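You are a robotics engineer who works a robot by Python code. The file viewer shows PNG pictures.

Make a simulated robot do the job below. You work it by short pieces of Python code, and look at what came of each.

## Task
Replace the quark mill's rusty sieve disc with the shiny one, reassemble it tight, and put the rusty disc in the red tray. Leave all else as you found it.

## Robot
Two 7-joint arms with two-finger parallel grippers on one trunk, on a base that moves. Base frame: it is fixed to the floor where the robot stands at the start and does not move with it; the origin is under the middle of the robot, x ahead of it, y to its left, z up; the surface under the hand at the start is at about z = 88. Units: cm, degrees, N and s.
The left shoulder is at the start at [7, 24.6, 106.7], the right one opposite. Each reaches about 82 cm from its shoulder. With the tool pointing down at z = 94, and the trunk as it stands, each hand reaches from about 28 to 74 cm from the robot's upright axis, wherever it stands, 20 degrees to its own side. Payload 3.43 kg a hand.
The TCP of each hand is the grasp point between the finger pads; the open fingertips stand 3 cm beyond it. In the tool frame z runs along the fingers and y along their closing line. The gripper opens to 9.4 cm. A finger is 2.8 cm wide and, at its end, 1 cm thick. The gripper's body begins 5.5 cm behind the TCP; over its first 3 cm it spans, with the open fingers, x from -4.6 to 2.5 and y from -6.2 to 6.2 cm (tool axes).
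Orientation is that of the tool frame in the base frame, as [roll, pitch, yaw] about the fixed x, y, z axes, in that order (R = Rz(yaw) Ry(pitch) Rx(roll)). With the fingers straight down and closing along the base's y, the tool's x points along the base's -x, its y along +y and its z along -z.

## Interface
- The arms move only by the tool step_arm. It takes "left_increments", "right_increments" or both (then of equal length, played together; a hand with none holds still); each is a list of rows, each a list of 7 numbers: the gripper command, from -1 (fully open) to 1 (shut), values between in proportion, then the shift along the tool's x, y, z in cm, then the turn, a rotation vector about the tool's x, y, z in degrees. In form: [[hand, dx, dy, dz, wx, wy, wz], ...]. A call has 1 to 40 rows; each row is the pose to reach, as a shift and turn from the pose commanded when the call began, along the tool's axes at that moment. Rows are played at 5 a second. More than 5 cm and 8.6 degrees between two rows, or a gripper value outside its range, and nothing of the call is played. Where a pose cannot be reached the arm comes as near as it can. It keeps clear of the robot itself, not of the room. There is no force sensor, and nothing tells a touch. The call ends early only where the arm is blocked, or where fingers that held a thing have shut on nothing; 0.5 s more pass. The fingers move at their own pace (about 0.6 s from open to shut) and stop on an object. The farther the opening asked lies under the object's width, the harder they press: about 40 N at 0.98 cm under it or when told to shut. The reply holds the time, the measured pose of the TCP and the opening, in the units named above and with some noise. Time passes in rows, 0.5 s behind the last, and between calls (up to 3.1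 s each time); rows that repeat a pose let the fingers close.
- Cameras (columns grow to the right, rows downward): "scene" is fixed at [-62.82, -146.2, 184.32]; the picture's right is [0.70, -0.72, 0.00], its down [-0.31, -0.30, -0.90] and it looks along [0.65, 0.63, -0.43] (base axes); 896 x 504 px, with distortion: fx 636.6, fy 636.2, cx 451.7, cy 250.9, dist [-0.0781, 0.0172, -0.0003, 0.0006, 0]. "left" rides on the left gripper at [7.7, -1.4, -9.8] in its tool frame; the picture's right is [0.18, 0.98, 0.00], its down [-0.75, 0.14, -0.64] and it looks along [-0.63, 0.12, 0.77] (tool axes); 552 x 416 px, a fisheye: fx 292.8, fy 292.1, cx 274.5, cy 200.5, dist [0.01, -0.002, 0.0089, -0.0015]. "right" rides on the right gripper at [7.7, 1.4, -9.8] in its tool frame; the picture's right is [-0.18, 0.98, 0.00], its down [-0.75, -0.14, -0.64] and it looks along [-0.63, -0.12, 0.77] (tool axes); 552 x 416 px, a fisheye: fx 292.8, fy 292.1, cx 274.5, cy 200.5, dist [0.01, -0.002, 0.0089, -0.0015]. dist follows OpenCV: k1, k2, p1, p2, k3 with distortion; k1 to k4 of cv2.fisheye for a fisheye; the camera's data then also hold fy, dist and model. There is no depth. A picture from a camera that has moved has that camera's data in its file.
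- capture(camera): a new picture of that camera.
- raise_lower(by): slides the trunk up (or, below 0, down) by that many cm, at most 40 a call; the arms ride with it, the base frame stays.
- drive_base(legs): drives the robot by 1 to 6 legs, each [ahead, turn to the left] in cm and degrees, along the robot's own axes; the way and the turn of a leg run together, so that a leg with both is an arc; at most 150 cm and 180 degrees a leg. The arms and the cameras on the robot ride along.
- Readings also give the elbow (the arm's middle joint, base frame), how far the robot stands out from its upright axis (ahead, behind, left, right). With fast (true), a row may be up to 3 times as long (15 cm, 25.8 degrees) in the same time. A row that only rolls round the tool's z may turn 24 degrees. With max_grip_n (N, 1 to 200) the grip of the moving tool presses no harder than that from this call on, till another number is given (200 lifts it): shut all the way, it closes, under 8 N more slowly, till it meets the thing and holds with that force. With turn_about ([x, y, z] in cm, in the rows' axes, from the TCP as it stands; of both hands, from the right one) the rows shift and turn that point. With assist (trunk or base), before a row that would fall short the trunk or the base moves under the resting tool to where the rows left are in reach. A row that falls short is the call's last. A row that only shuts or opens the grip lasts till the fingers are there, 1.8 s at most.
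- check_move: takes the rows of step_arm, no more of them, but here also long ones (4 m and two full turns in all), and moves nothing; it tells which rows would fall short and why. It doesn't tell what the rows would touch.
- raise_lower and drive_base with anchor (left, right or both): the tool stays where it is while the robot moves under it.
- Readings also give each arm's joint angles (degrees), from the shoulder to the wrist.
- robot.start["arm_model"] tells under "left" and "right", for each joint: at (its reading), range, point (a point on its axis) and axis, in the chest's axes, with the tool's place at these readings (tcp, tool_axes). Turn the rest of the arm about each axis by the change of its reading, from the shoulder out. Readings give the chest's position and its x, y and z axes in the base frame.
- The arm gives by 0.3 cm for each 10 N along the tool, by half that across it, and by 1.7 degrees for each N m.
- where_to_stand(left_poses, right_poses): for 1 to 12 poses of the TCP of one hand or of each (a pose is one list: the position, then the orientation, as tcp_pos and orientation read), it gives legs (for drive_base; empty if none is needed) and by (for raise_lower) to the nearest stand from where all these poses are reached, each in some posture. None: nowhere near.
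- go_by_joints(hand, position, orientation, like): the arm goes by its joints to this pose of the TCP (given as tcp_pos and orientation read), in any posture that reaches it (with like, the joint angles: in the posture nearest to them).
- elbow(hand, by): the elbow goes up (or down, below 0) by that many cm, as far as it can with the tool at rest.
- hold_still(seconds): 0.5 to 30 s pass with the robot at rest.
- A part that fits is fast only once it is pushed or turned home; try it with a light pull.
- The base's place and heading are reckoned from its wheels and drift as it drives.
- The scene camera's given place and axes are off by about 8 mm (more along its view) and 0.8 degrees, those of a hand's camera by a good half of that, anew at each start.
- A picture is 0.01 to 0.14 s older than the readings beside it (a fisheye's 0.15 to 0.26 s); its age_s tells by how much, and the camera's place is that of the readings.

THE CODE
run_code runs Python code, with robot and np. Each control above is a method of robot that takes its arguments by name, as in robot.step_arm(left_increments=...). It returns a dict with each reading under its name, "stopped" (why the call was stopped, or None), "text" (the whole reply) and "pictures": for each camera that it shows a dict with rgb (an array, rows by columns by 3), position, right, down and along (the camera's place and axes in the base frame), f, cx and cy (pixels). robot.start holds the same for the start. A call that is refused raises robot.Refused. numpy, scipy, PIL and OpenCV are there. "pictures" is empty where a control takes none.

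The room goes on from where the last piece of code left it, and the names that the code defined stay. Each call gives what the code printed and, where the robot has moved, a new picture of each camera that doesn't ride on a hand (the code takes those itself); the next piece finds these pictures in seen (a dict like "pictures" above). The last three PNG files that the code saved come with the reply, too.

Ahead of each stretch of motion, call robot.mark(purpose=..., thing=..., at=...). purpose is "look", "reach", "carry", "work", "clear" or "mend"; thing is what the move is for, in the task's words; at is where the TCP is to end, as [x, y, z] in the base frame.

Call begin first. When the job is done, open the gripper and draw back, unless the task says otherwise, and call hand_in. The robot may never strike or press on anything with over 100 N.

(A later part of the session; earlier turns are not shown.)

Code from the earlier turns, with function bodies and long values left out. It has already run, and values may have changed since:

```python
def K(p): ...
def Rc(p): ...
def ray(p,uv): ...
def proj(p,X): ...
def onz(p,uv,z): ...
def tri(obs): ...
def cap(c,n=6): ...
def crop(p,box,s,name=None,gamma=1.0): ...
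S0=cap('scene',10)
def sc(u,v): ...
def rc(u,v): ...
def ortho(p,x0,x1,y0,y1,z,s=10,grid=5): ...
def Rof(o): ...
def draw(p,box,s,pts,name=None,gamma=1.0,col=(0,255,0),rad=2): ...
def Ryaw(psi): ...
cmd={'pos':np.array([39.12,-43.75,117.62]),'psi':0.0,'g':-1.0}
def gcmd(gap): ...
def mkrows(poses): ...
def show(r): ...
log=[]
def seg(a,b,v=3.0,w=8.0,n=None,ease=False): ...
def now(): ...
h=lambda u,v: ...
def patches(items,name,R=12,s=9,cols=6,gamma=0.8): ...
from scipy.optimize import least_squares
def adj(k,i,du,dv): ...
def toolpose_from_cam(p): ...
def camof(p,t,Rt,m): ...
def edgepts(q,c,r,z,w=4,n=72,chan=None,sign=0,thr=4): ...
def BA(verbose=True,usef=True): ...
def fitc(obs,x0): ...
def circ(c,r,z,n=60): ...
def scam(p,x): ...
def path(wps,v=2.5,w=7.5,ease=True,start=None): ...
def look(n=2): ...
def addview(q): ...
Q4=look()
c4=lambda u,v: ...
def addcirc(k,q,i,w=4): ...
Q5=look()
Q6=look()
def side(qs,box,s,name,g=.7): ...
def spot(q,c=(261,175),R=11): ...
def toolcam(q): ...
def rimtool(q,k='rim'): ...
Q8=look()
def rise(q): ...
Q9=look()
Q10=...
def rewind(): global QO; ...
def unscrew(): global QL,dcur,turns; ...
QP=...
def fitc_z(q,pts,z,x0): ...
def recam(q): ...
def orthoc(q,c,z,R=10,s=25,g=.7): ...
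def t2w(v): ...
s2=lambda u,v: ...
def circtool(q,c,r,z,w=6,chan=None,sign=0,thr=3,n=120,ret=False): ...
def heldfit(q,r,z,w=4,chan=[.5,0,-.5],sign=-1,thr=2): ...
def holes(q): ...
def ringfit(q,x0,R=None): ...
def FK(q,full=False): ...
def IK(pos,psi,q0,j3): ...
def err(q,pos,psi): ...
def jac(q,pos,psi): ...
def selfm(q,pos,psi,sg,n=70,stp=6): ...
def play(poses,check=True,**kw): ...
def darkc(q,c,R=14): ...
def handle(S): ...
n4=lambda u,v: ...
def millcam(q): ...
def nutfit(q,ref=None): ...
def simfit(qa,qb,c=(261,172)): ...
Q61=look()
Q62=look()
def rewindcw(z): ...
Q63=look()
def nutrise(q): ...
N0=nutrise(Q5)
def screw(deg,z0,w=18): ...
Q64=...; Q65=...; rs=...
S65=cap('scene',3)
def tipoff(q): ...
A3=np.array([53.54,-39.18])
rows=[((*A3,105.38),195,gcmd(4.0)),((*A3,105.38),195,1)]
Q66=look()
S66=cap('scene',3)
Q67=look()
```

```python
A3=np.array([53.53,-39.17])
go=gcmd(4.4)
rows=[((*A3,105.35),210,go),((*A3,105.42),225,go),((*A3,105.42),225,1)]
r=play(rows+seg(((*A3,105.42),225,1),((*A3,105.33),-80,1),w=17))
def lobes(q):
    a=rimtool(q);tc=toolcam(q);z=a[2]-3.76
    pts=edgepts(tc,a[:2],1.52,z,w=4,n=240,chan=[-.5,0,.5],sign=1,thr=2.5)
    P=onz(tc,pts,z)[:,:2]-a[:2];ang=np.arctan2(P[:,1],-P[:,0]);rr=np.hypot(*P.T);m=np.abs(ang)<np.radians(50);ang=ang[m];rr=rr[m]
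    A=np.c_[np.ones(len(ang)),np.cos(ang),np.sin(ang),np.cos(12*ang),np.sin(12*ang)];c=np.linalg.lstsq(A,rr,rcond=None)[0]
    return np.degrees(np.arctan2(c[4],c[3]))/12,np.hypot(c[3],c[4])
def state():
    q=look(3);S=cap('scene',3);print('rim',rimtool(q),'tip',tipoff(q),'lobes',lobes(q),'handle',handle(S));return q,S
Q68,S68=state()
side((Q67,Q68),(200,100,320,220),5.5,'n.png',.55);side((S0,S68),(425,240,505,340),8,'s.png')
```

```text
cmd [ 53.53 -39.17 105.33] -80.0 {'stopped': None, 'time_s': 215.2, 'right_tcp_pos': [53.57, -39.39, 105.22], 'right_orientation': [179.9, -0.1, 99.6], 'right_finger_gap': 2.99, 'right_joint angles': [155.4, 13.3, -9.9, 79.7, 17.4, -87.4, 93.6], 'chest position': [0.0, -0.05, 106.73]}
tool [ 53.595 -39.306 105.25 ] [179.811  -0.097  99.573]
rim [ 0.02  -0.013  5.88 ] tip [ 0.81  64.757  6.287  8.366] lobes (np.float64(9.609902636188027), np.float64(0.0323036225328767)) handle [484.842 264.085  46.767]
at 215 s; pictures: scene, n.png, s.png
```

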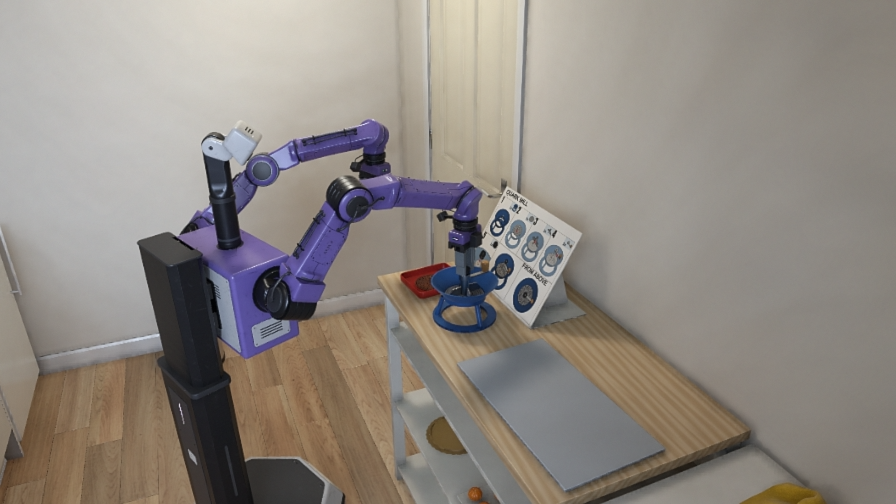

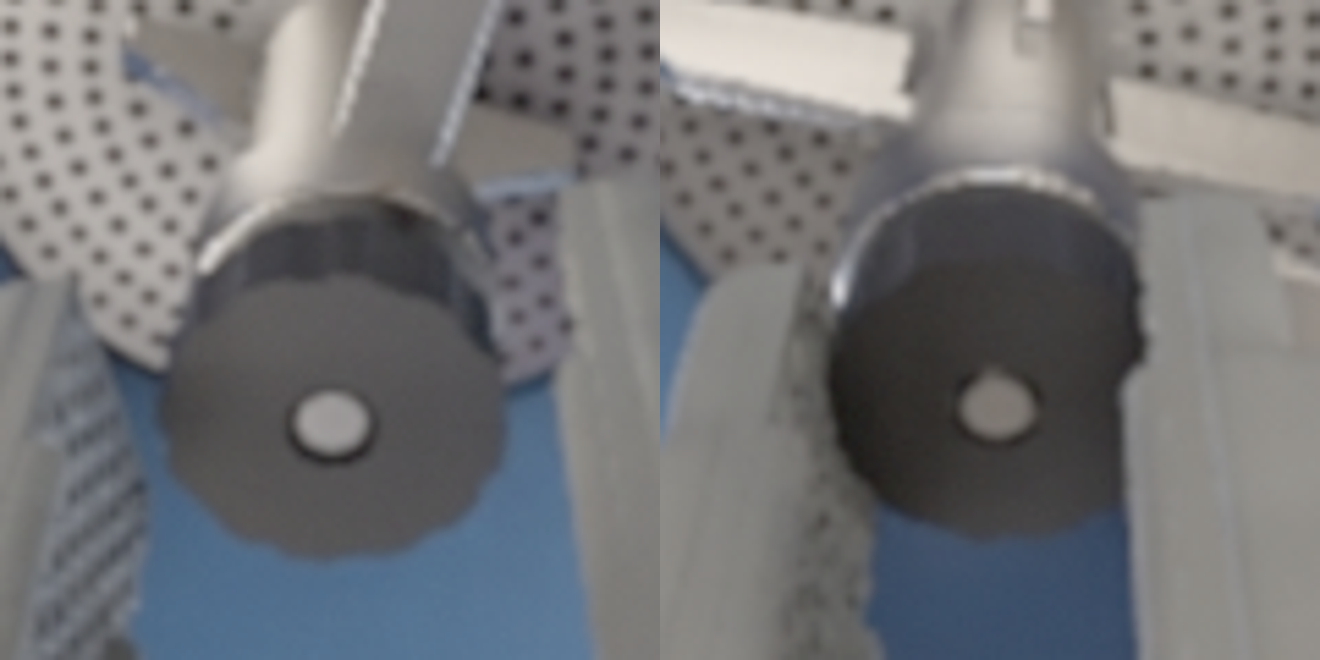

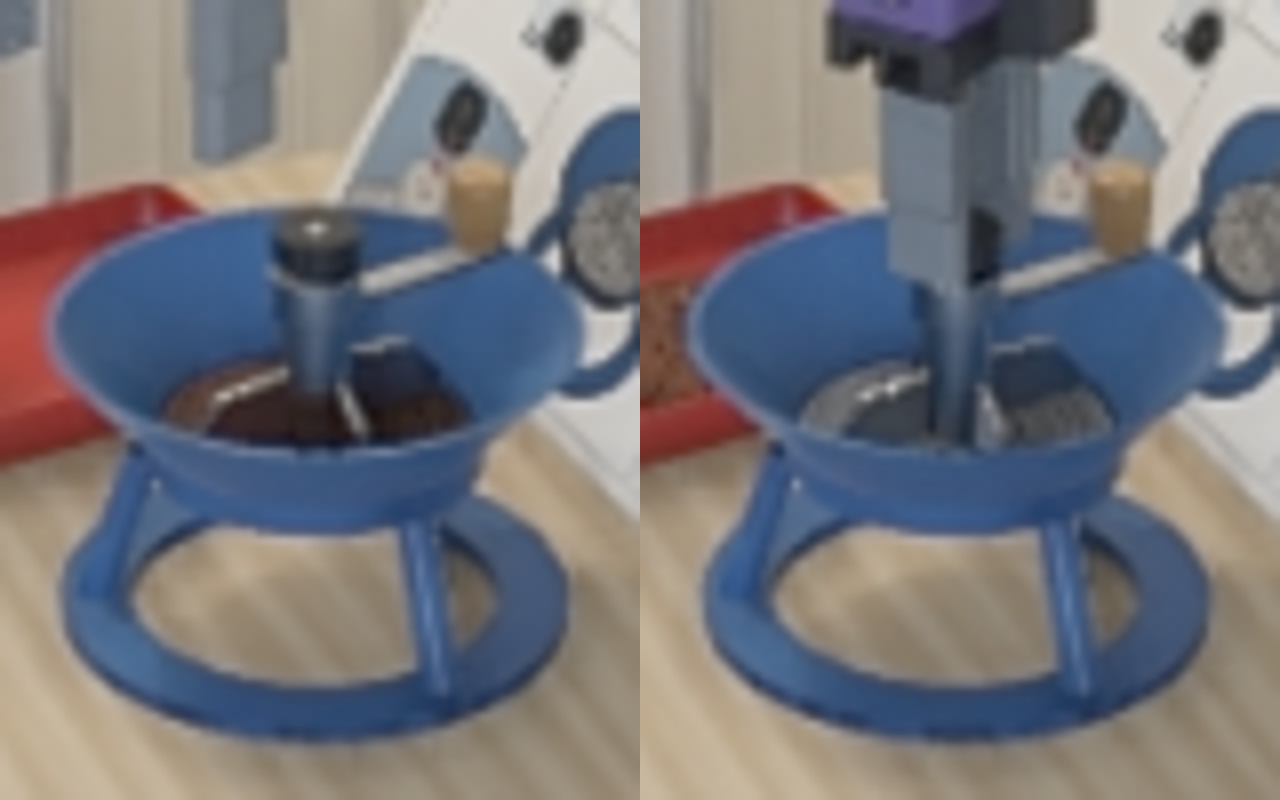

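```python
def legdiff(S): 
    a=S['rgbf'][305:330,470:486];b=S0['rgbf'][305:330,470:486];f=lambda x:np.clip((x[...,2]-x[...,0]+30)/60,0,1)
    return np.abs(f(a)-f(b)).mean()
print(legdiff(S68))
ph0=lobes(Q68)[0];QS=[Q68]
for ps_ in(-102,-124,-146):
    r=play(seg(now(),((*A3,cmd['pos'][2]-.008),ps_,1),n=3))
    q,S=state();QS.append(q)
    lag=(r['right_orientation'][2]-(180+ps_)+180)%360-180;dph=(lobes(q)[0]-ph0+15)%30-15
    print('lag',lag,'slip',dph,'leg',legdiff(S))
    if abs(dph)>3 or lag>.5 or legdiff(S)>.06: break
side(QS,(215,115,305,210),3.7,'n.png',.55);side((S0,S),(425,240,505,340),8,'s.png')
```

```text
0.01222361111111111
cmd [ 53.53 -39.17 105.32] -102.0 {'stopped': None, 'time_s': 216.4, 'right_tcp_pos': [53.54, -39.38, 105.22], 'right_orientation': [179.9, 0.0, 77.6], 'right_finger_gap': 2.99, 'right_joint angles': [154.2, 8.9, -14.5, 79.6, 23.7, -87.0, 111.3], 'chest position': [-0.24, 0.06, 106.62]}
tool [ 53.492 -39.329 105.239] [179.87   -0.031  77.621]
rim [ 0.032 -0.014  5.873] tip [ 0.471 69.415  6.156  8.146] lobes (np.float64(9.838478911500964), np.float64(0.04165980590345587)) handle [484.985 264.103  48.   ]
lag -0.4000000000000057 slip 0.22857627531293723 leg 0.0114625
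cmd [ 53.53 -39.17 105.31] -124.0 {'stopped': None, 'time_s': 217.6, 'right_tcp_pos': [53.39, -39.32, 105.35], 'right_orientation': [179.9, 0.0, 55.9], 'right_finger_gap': 2.99, 'right_joint angles': [153.0, 4.9, -18.8, 79.5, 29.8, -87.1, 129.3], 'chest position': [-0.27, 0.09, 106.62]}
tool [ 53.452 -39.301 105.24 ] [179.872   0.015  55.858]
rim [ 0.025 -0.009  5.847] tip [ -0.118 117.377   6.261   8.6  ] lobes (np.float64(9.989073077644104), np.float64(0.024498624226531682)) handle [485.041 264.572  41.056]
lag -0.09999999999999432 slip 0.37917044145607726 leg 0.011448611111111116
cmd [ 53.53 -39.17 105.31] -146.0 {'stopped': None, 'time_s': 218.7, 'right_tcp_pos': [53.37, -39.29, 105.34], 'right_orientation': [179.9, 0.0, 33.9], 'right_finger_gap': 2.99, 'right_joint angles': [151.7, 1.3, -22.8, 79.7, 35.5, -87.7, 148.1], 'chest position': [-0.26, 0.08, 106.61]}
tool [ 53.44  -39.29  105.275] [179.88   -0.065  33.897]
rim [ 0.039 -0.006  5.832] tip [ -0.155 109.425   6.288   8.8  ] lobes (np.float64(10.091696504596579), np.float64(0.03507153673155958)) handle [484.813 264.229  52.011]
lag -0.09999999999999432 slip 0.4817938684085519 leg 0.011090277777777775
at 219 s; pictures: scene, n.png, s.png
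```

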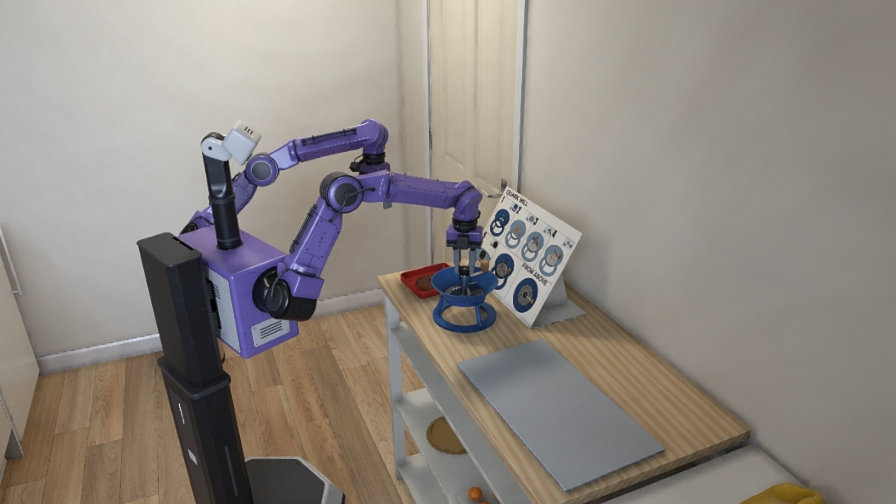

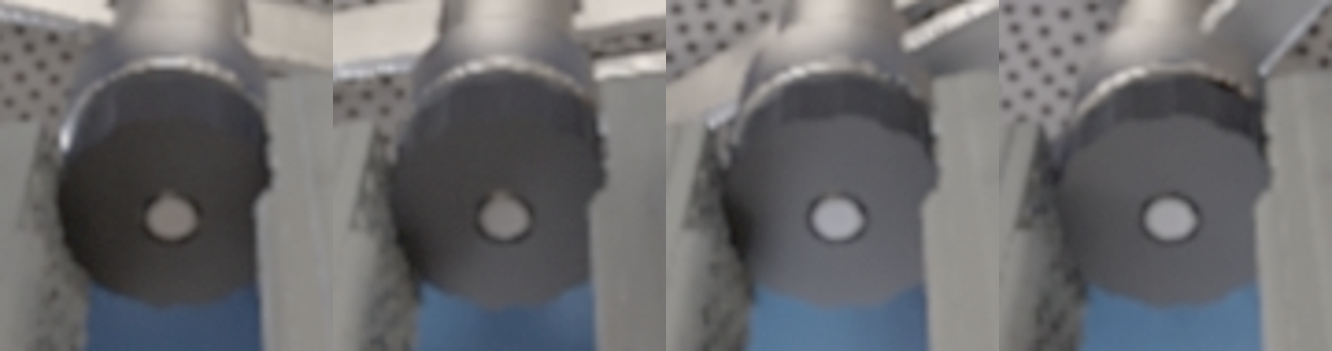

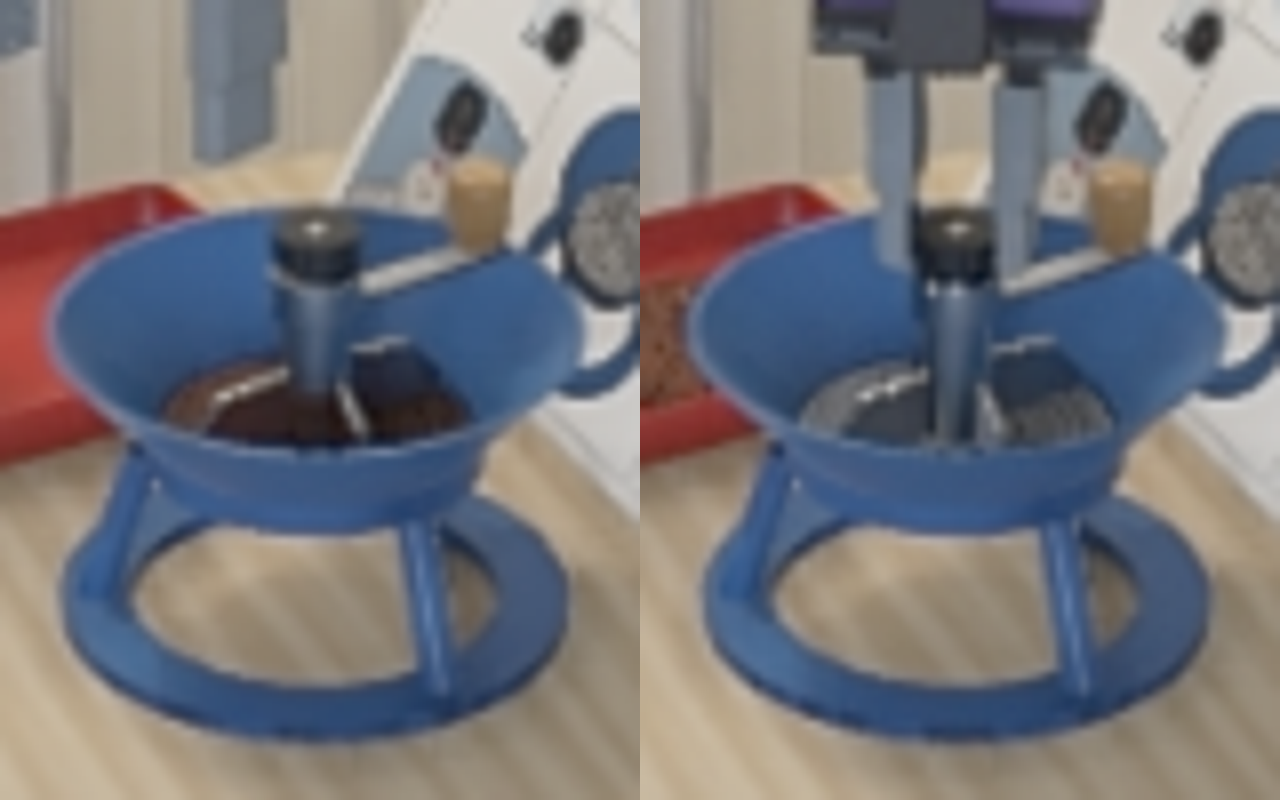

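```python
def tstep(ps_):
    r=play(seg(now(),((*A3,cmd['pos'][2]-.008),ps_,1),n=3))
    q,S=state();QS.append(q)
    lag=(r['right_orientation'][2]-(180+ps_)+180)%360-180;dph=(lobes(q)[0]-ph0+15)%30-15
    print('lag',lag,'slip',dph,'leg',legdiff(S));return lag,dph,legdiff(S),S
lag,dph,ld,S=tstep(-168)
side([Q5]+QS[-2:],(215,115,305,210),5,'n.png',.55);side((S0,S),(425,240,505,340),8,'s.png')
```

```text
cmd [ 53.53 -39.17 105.3 ] -168.0 {'stopped': None, 'time_s': 219.8, 'right_tcp_pos': [53.44, -39.23, 105.19], 'right_orientation': [179.9, -0.1, 12.3], 'right_finger_gap': 2.99, 'right_joint angles': [149.7, -3.1, -28.1, 79.8, 42.9, -88.8, 165.7], 'chest position': [-0.26, 0.1, 106.6]}
tool [ 53.404 -39.249 105.163] [179.909  -0.132  12.257]
rim [ 0.04  -0.018  5.81 ] tip [ -0.243 102.752   6.304   8.8  ] lobes (np.float64(10.544787927307144), np.float64(0.029091655365445217)) handle [484.849 264.175  51.289]
lag 0.30000000000001137 slip 0.9348852911191177 leg 0.011595833333333335
at 220 s; pictures: scene, n.png, s.png
```

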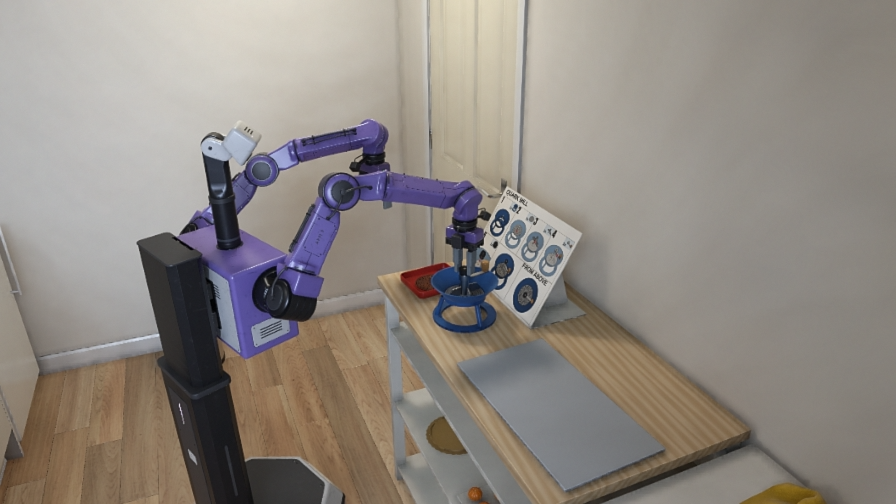

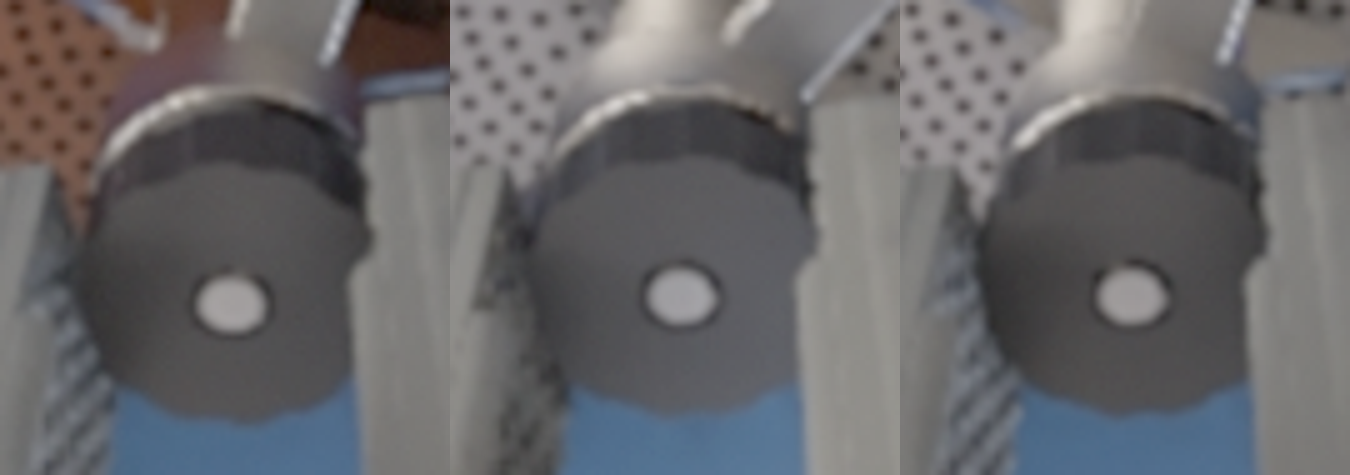

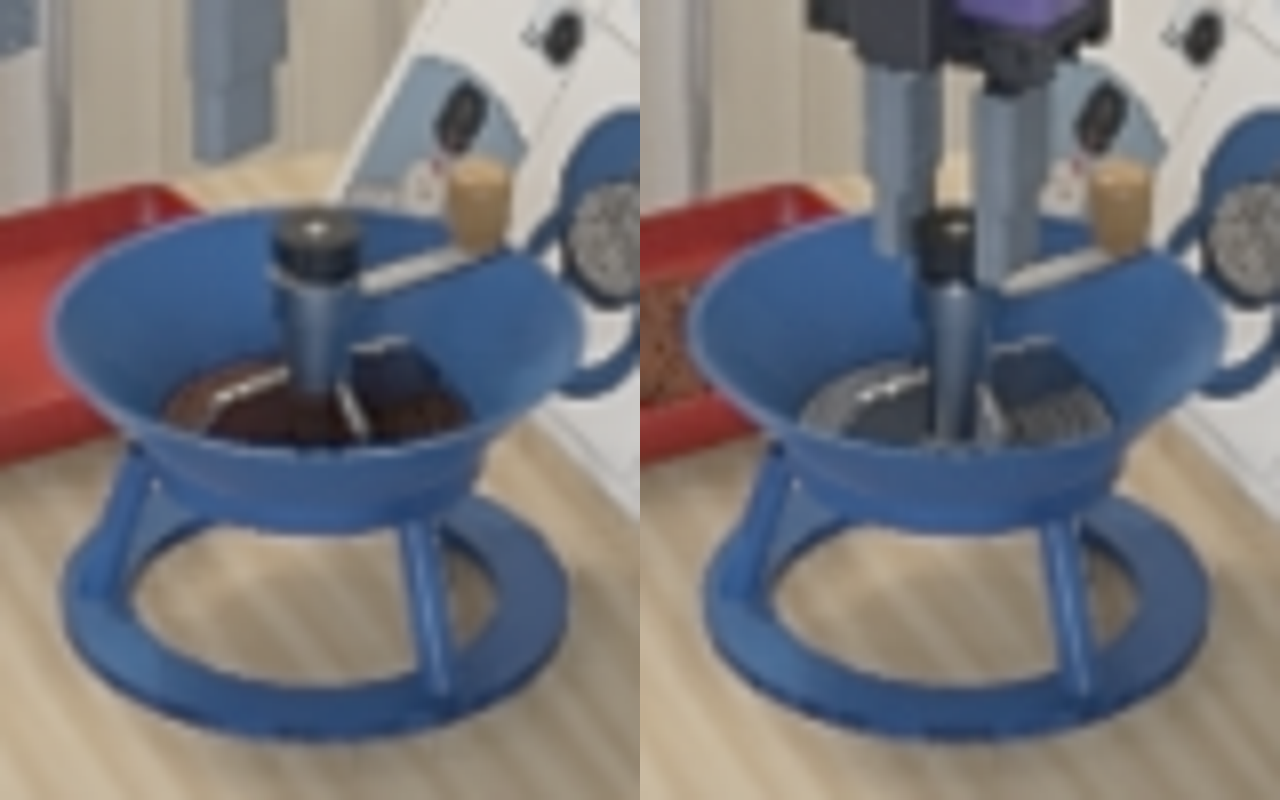

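```python
lag,dph,ld,S=tstep(-186)
print(log[-1][1]['text'])
side([Q5]+QS[-2:],(215,115,305,210),5,'n.png',.55);side((S0,S),(425,240,505,340),8,'s.png')
```

```text
cmd [ 53.53 -39.17 105.29] -186.0 {'stopped': None, 'time_s': 220.9, 'right_tcp_pos': [53.45, -39.22, 105.19], 'right_orientation': [-179.5, -0.2, -4.1], 'right_finger_gap': 3.01, 'right_joint angles': [136.5, -18.2, -52.5, 79.6, 75.3, -101.0, 171.6], 'chest position': [-0.25, 0.11, 106.57]}
tool [ 53.442 -39.233 105.211] [-179.475   -0.182   -4.079]
rim [-0.007  0.086  5.825] tip [ -0.351 127.23    6.265   8.8  ] lobes (np.float64(9.11983862814517), np.float64(0.02973947542174185)) handle [484.793 264.316  56.6  ]
lag 1.9000000000000057 slip -0.4900640080428573 leg 0.0058041666666666615
time_s: 220.9
left_tcp_pos: [53.71, -1.89, 115.68]
left_orientation: [-180.0, 0.0, -180.0]
left_finger_gap: 9.38
left_joint angles: [141.2, -14.6, 34.1, 41.0, 31.5, -122.8, 76.1]
left_elbow: [25.96, 15.67, 126.8]
right_tcp_pos: [53.45, -39.22, 105.19]
right_orientation: [-179.5, -0.2, -4.1]
right_finger_gap: 3.01
right_joint angles: [136.5, -18.2, -52.5, 79.6, 75.3, -101.0, 171.6]
right_elbow: [27.54, -17.82, 125.68]
right joints allow a turn about the tool's z of: [0.0, -360.0]
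trunk travel left (down, up): [-64.7, 19.3]
robot x, y, heading: [-0.02, -0.07, 0.1]
stands out: [63.8, 27.2, 31.2, 44.8]
chest position: [-0.25, 0.11, 106.57]
chest axes: [[1.0, 0.0, 0.0001], [0.0, 1.0, 0.0002], [-0.0001, -0.0002, 1.0]]
at 221 s; pictures: scene, n.png, s.png
```

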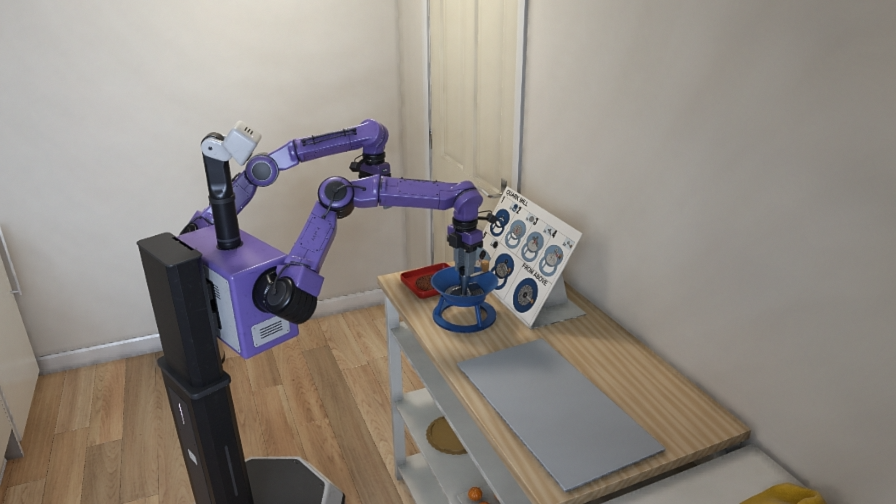

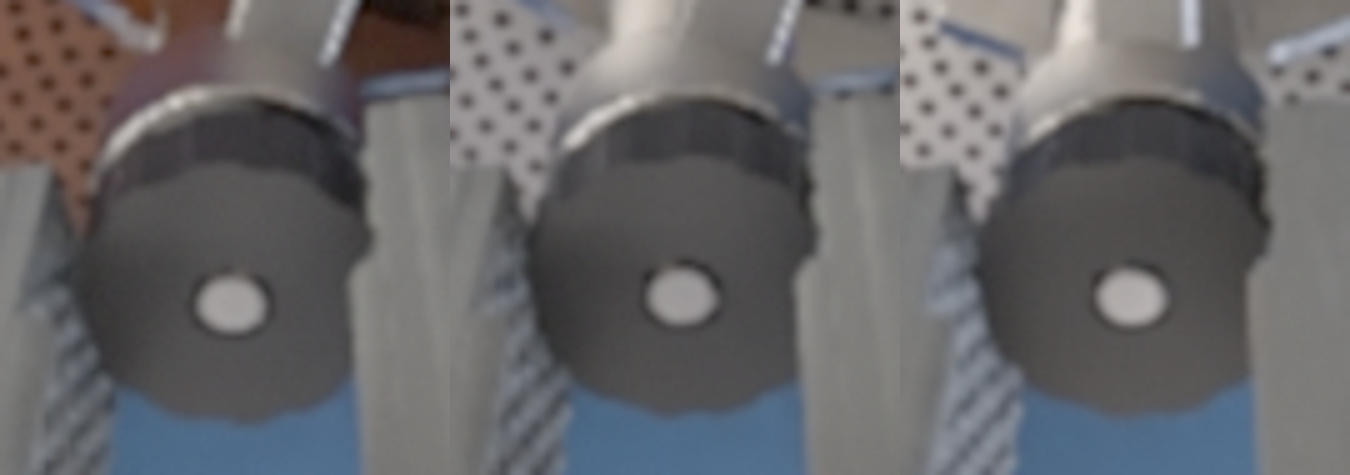

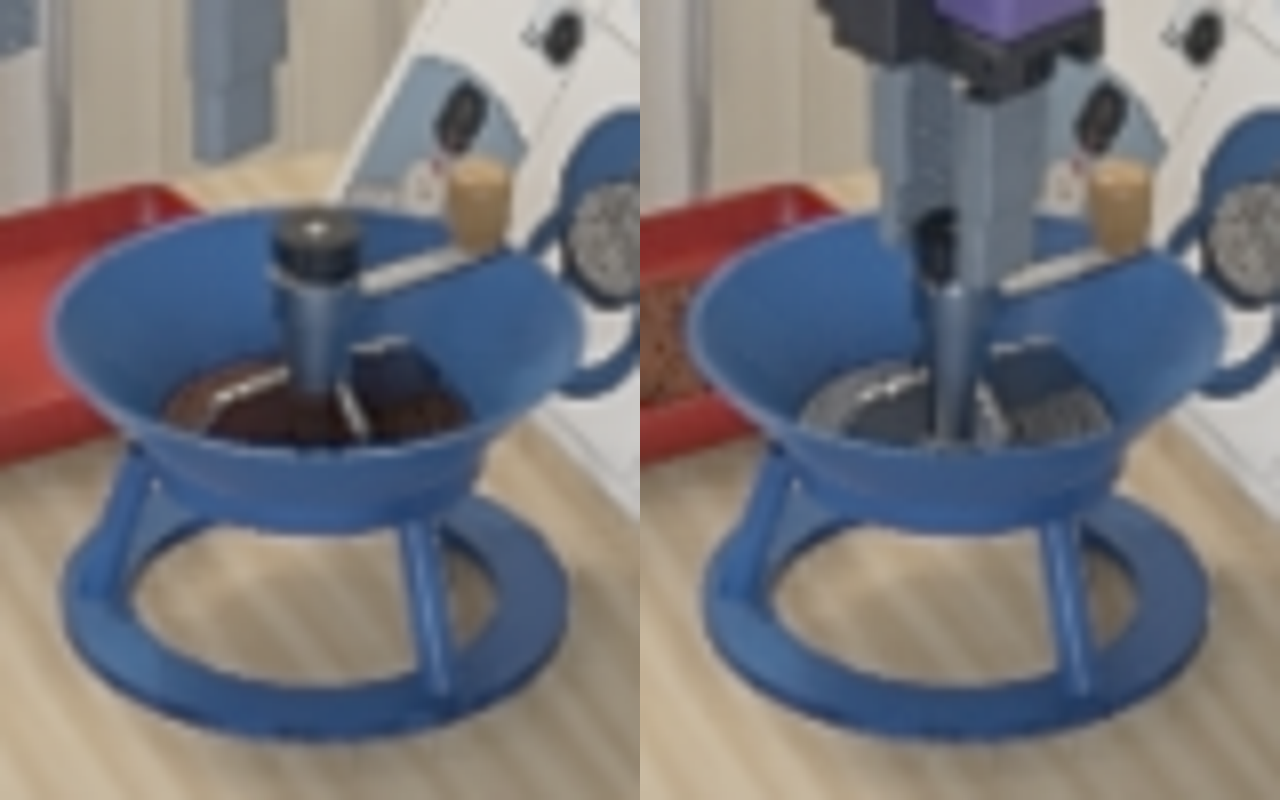

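```python
robot.mark(purpose='clear',thing="the mill's black knob",at=[44,-42,116])
g=gcmd(5.0)
r=play([(cmd['pos'].copy(),-184,g),(cmd['pos']+[0,0,.1],-178,g)])
Q70=look(3);print(rimtool(Q70),tipoff(Q70),lobes(Q70),r['right_orientation'])
side([Q4,QS[-1],Q70],(215,115,305,210),5,'n.png',.55)
```

```text
cmd [ 53.53 -39.17 105.39] -178.0 {'stopped': None, 'time_s': 221.9, 'right_tcp_pos': [53.47, -39.24, 105.39], 'right_orientation': [180.0, -0.1, 3.1], 'right_finger_gap': 4.99, 'right_joint angles': [138.1, -17.2, -49.8, 79.6, 71.7, -99.1, 165.2], 'chest position': [0.02, -0.1, 106.74]}
tool [ 53.468 -39.252 105.379] [-179.964   -0.138    3.061]
[-0.021 -0.032  5.873] [  0.6   117.002   6.255   8.475] (np.float64(5.972028818006952), np.float64(0.023672779694359967)) [180.0, -0.1, 3.1]
at 222 s; pictures: scene, n.png
```

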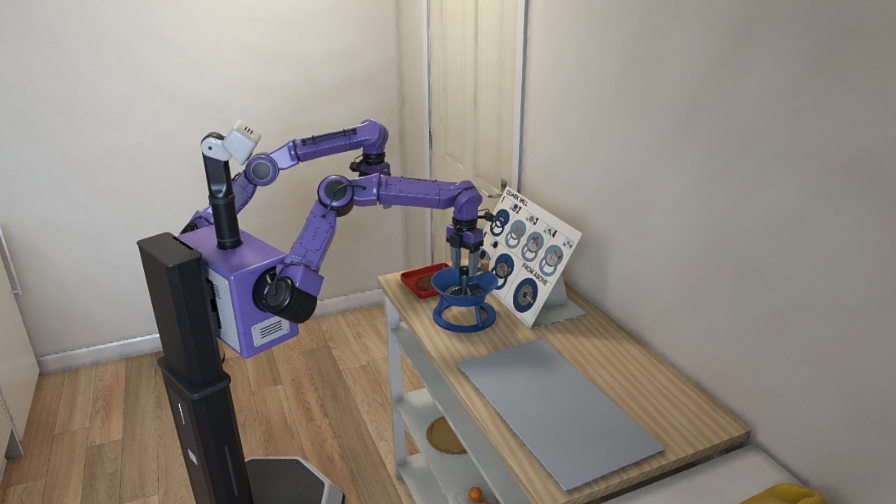

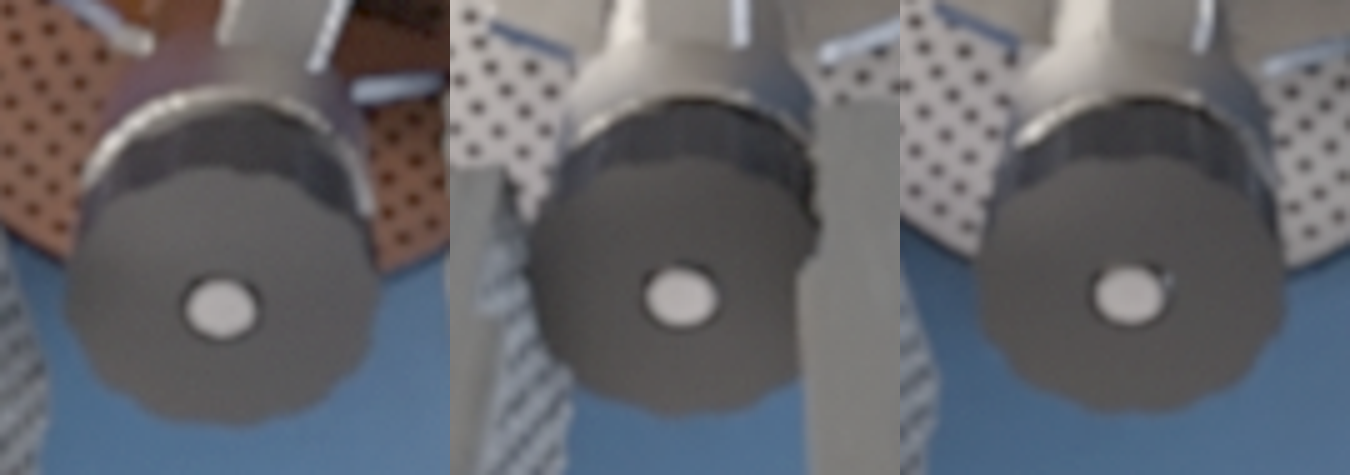

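```python
cmd['psi']=-176.9
robot.mark(purpose='work',thing="screw the mill's black knob tight",at=[*A3,105.25])
z=105.25
r=play(seg(now(),((*A3,z),-94,gcmd(4.2)),w=21)+[((*A3,z),-94,1)])
q,S=state();QS=[q];ph0=lobes(q)[0]
for ps_ in(-114,-134,-154):
    lag,dph,ld,S=tstep(ps_)
    if abs(dph)>3 or lag>1.2 or ld>.06: break
side(QS,(215,115,305,210),3.7,'n.png',.55);side((S0,S),(425,240,505,340),8,'s.png')
```

```text
cmd [ 53.53 -39.17 105.25] -94.0 {'stopped': None, 'time_s': 224.0, 'right_tcp_pos': [53.6, -39.3, 105.32], 'right_orientation': [-179.9, 0.0, 86.1], 'right_finger_gap': 3.0, 'right_joint angles': [146.8, -7.6, -34.1, 79.4, 51.3, -91.4, 88.5], 'chest position': [0.04, -0.13, 106.72]}
tool [ 53.57  -39.348 105.305] [-179.915   -0.083   86.062]
rim [-0.001  0.019  5.938] tip [ 0.579 55.657  6.277  8.128] lobes (np.float64(13.183093101688447), np.float64(0.0356403138352435)) handle [484.906 264.031  48.622]
cmd [ 53.53 -39.17 105.24] -114.0 {'stopped': None, 'time_s': 225.2, 'right_tcp_pos': [53.49, -39.2, 105.34], 'right_orientation': [180.0, 0.0, 66.7], 'right_finger_gap': 3.1, 'right_joint angles': [145.6, -9.0, -36.2, 79.3, 54.2, -92.3, 106.9], 'chest position': [-0.01, -0.08, 106.73]}
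tool [ 53.513 -39.205 105.297] [179.959  -0.093  66.664]
rim [-0.061  0.019  5.919] tip [ 0.658 96.044  6.24   7.953] lobes (np.float64(-8.144528376558583), np.float64(0.02616381274473579)) handle [485.054 264.362  45.467]
lag 0.6999999999999886 slip 8.672378521752968 leg 0.0066652777777777795
at 225 s; pictures: scene, n.png, s.png
```

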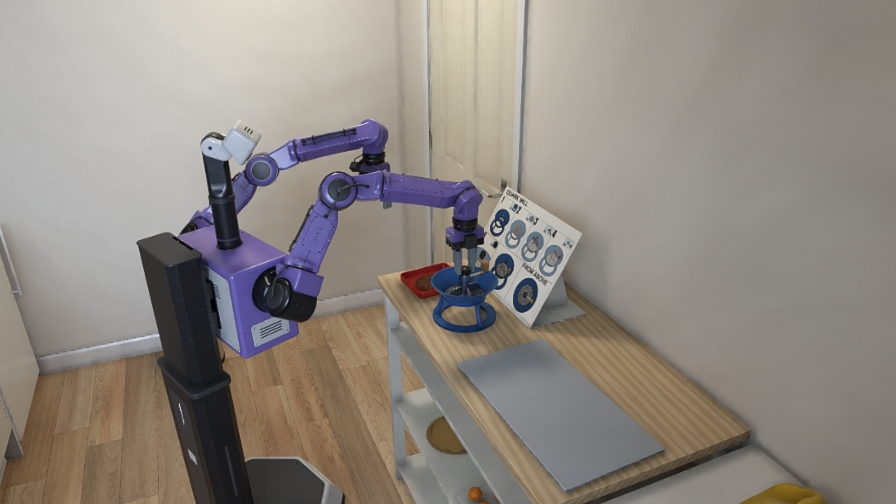

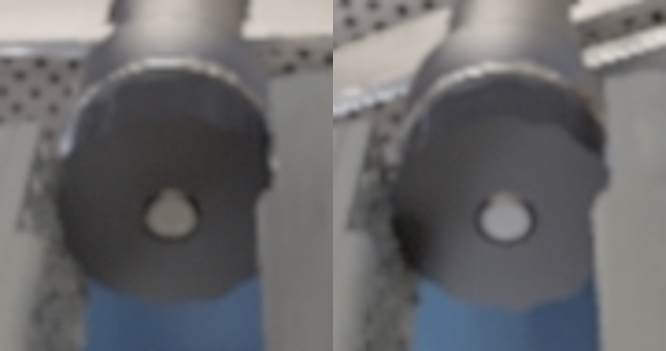

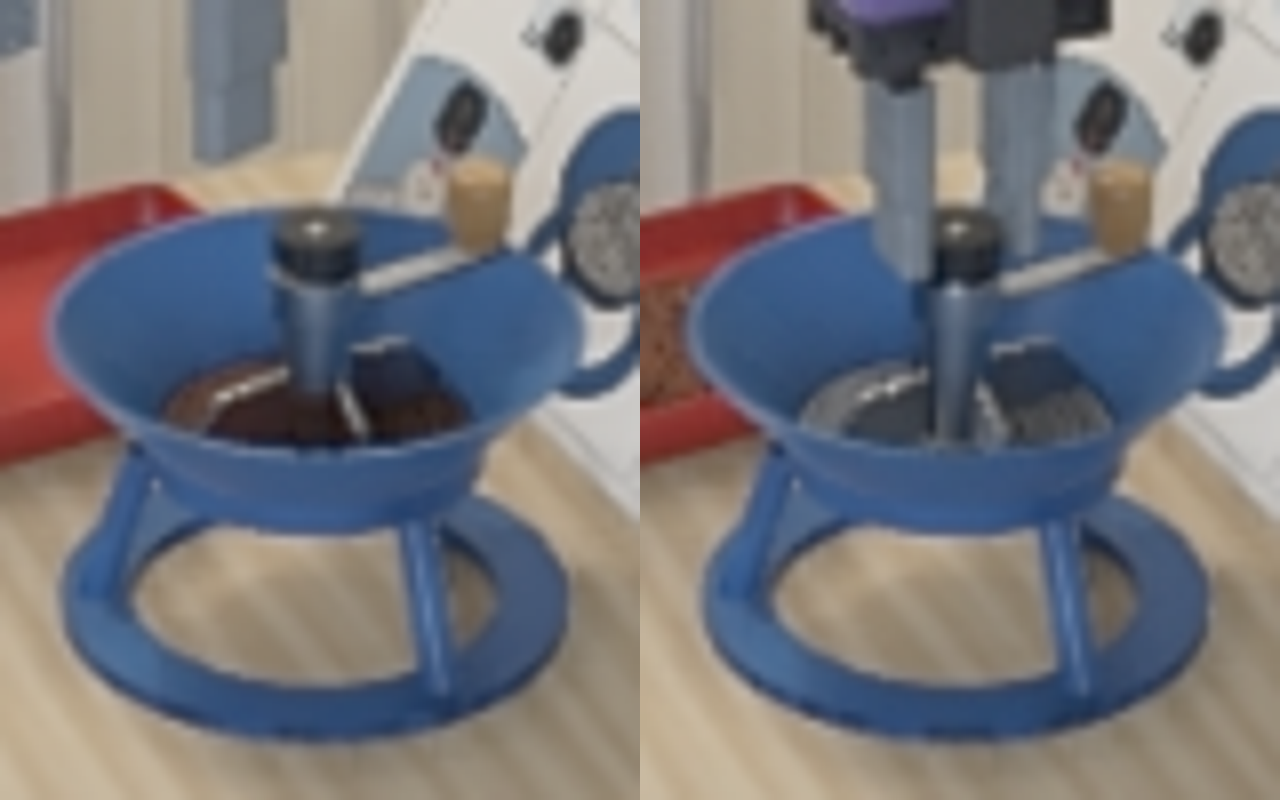

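```python
robot.mark(purpose='clear',thing="the quark mill",at=[43,-42,117])
g=gcmd(5.5)
a=(cmd['pos'].copy(),cmd['psi'],g)
r=play([a]+path([((*A3,110),-108,g),((43,-42,117),-60,-1)],start=a))
QF=look(3);SF=cap('scene',6);LF=cap('left',3)
side((S0,SF),(385,180,605,400),3,'s.png',.85);crop(QF,(0,0,552,416),2,'r.png',.8);crop(LF,(0,0,300,250),3,'l.png')
print(handle(S0),handle(SF),legdiff(SF))
```

```text
cmd [ 43. -42. 117.] -60.0 {'stopped': None, 'time_s': 228.4, 'right_tcp_pos': [42.9, -41.98, 116.91], 'right_orientation': [179.8, -0.2, 119.9], 'right_finger_gap': 9.36, 'right_joint angles': [167.6, -7.5, -37.4, 86.9, 47.4, -106.2, 57.3], 'chest position': [0.02, -0.11, 106.71]}
tool [ 42.952 -41.957 116.95 ] [179.72   -0.178 119.856]
[484.473 263.988  56.52 ] [484.81  264.279  54.75 ] 0.005526388888888889
at 228 s; pictures: scene, s.png, r.png, l.png
```

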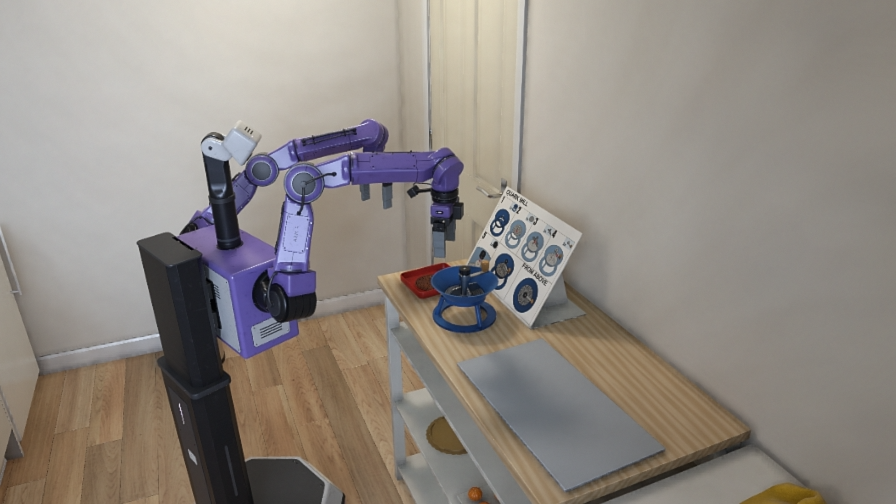

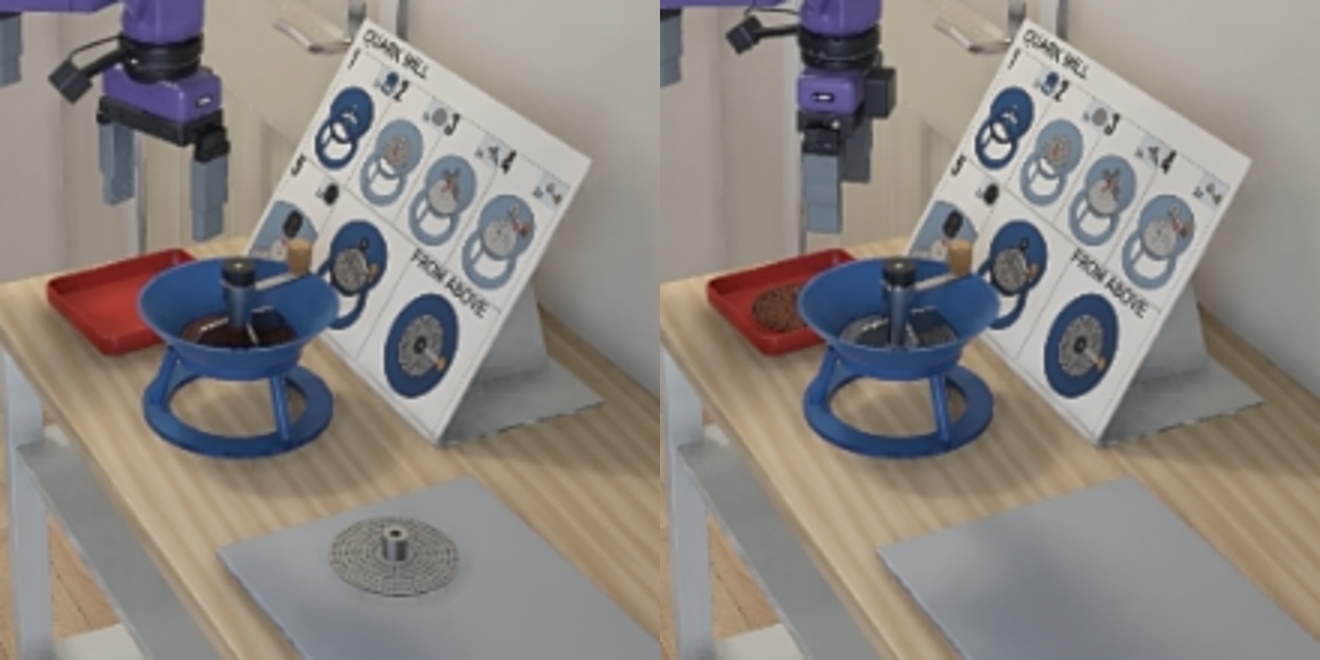

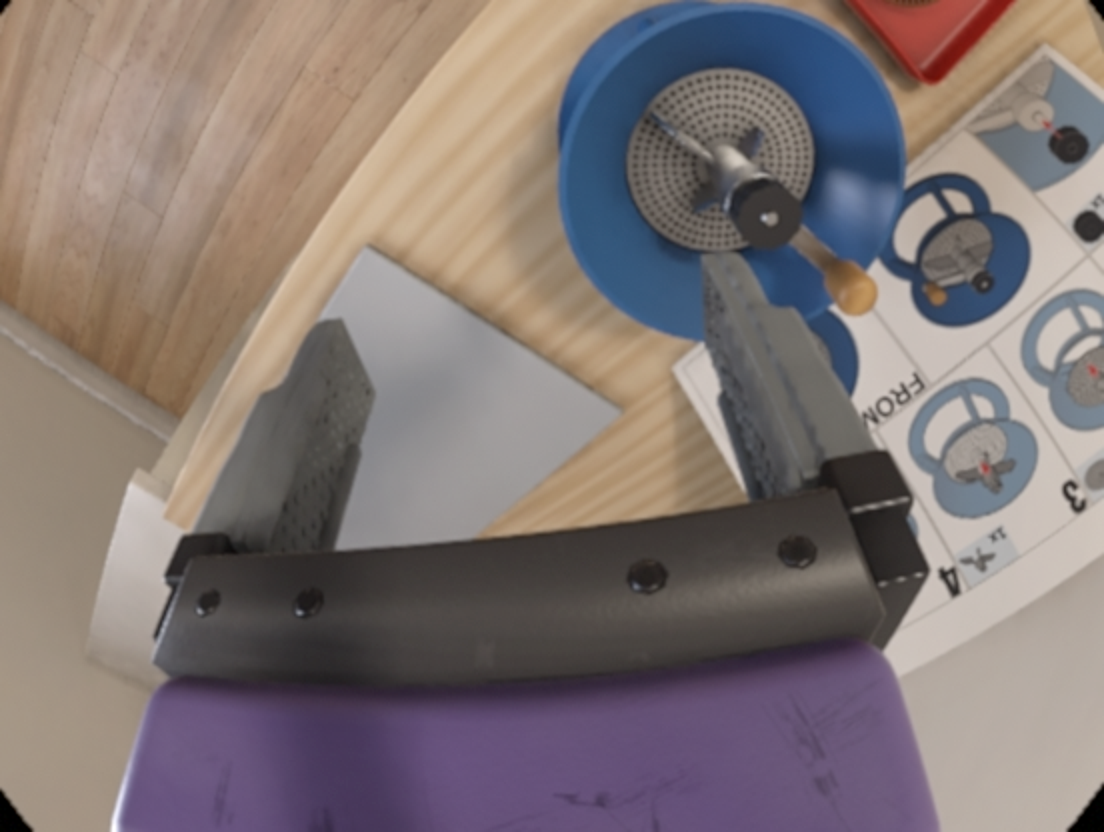

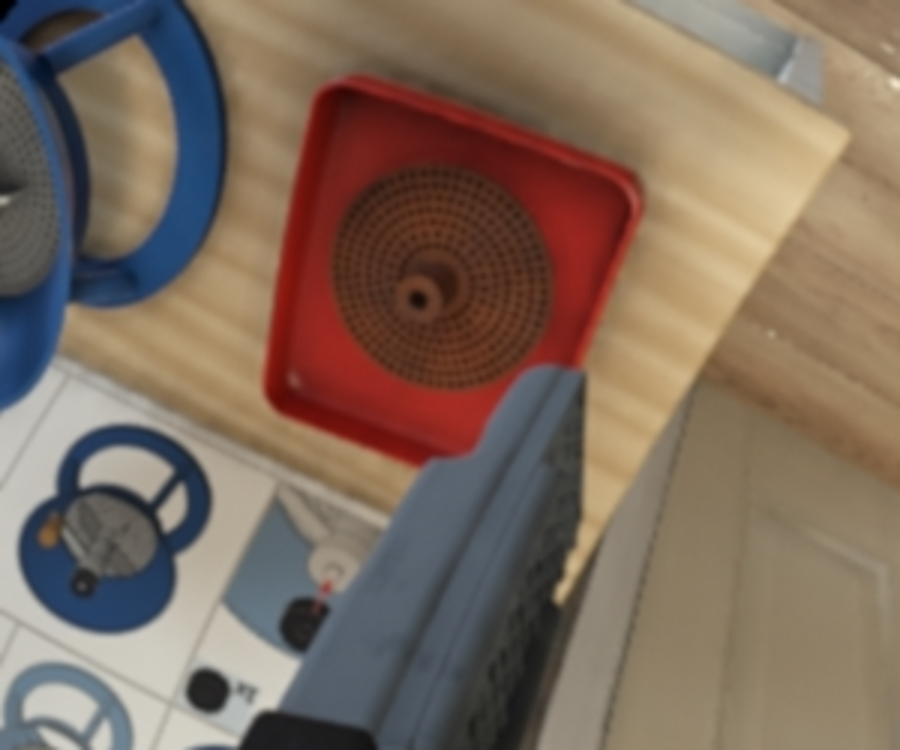

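Request:
hand_in()

```text
Handed in.
```

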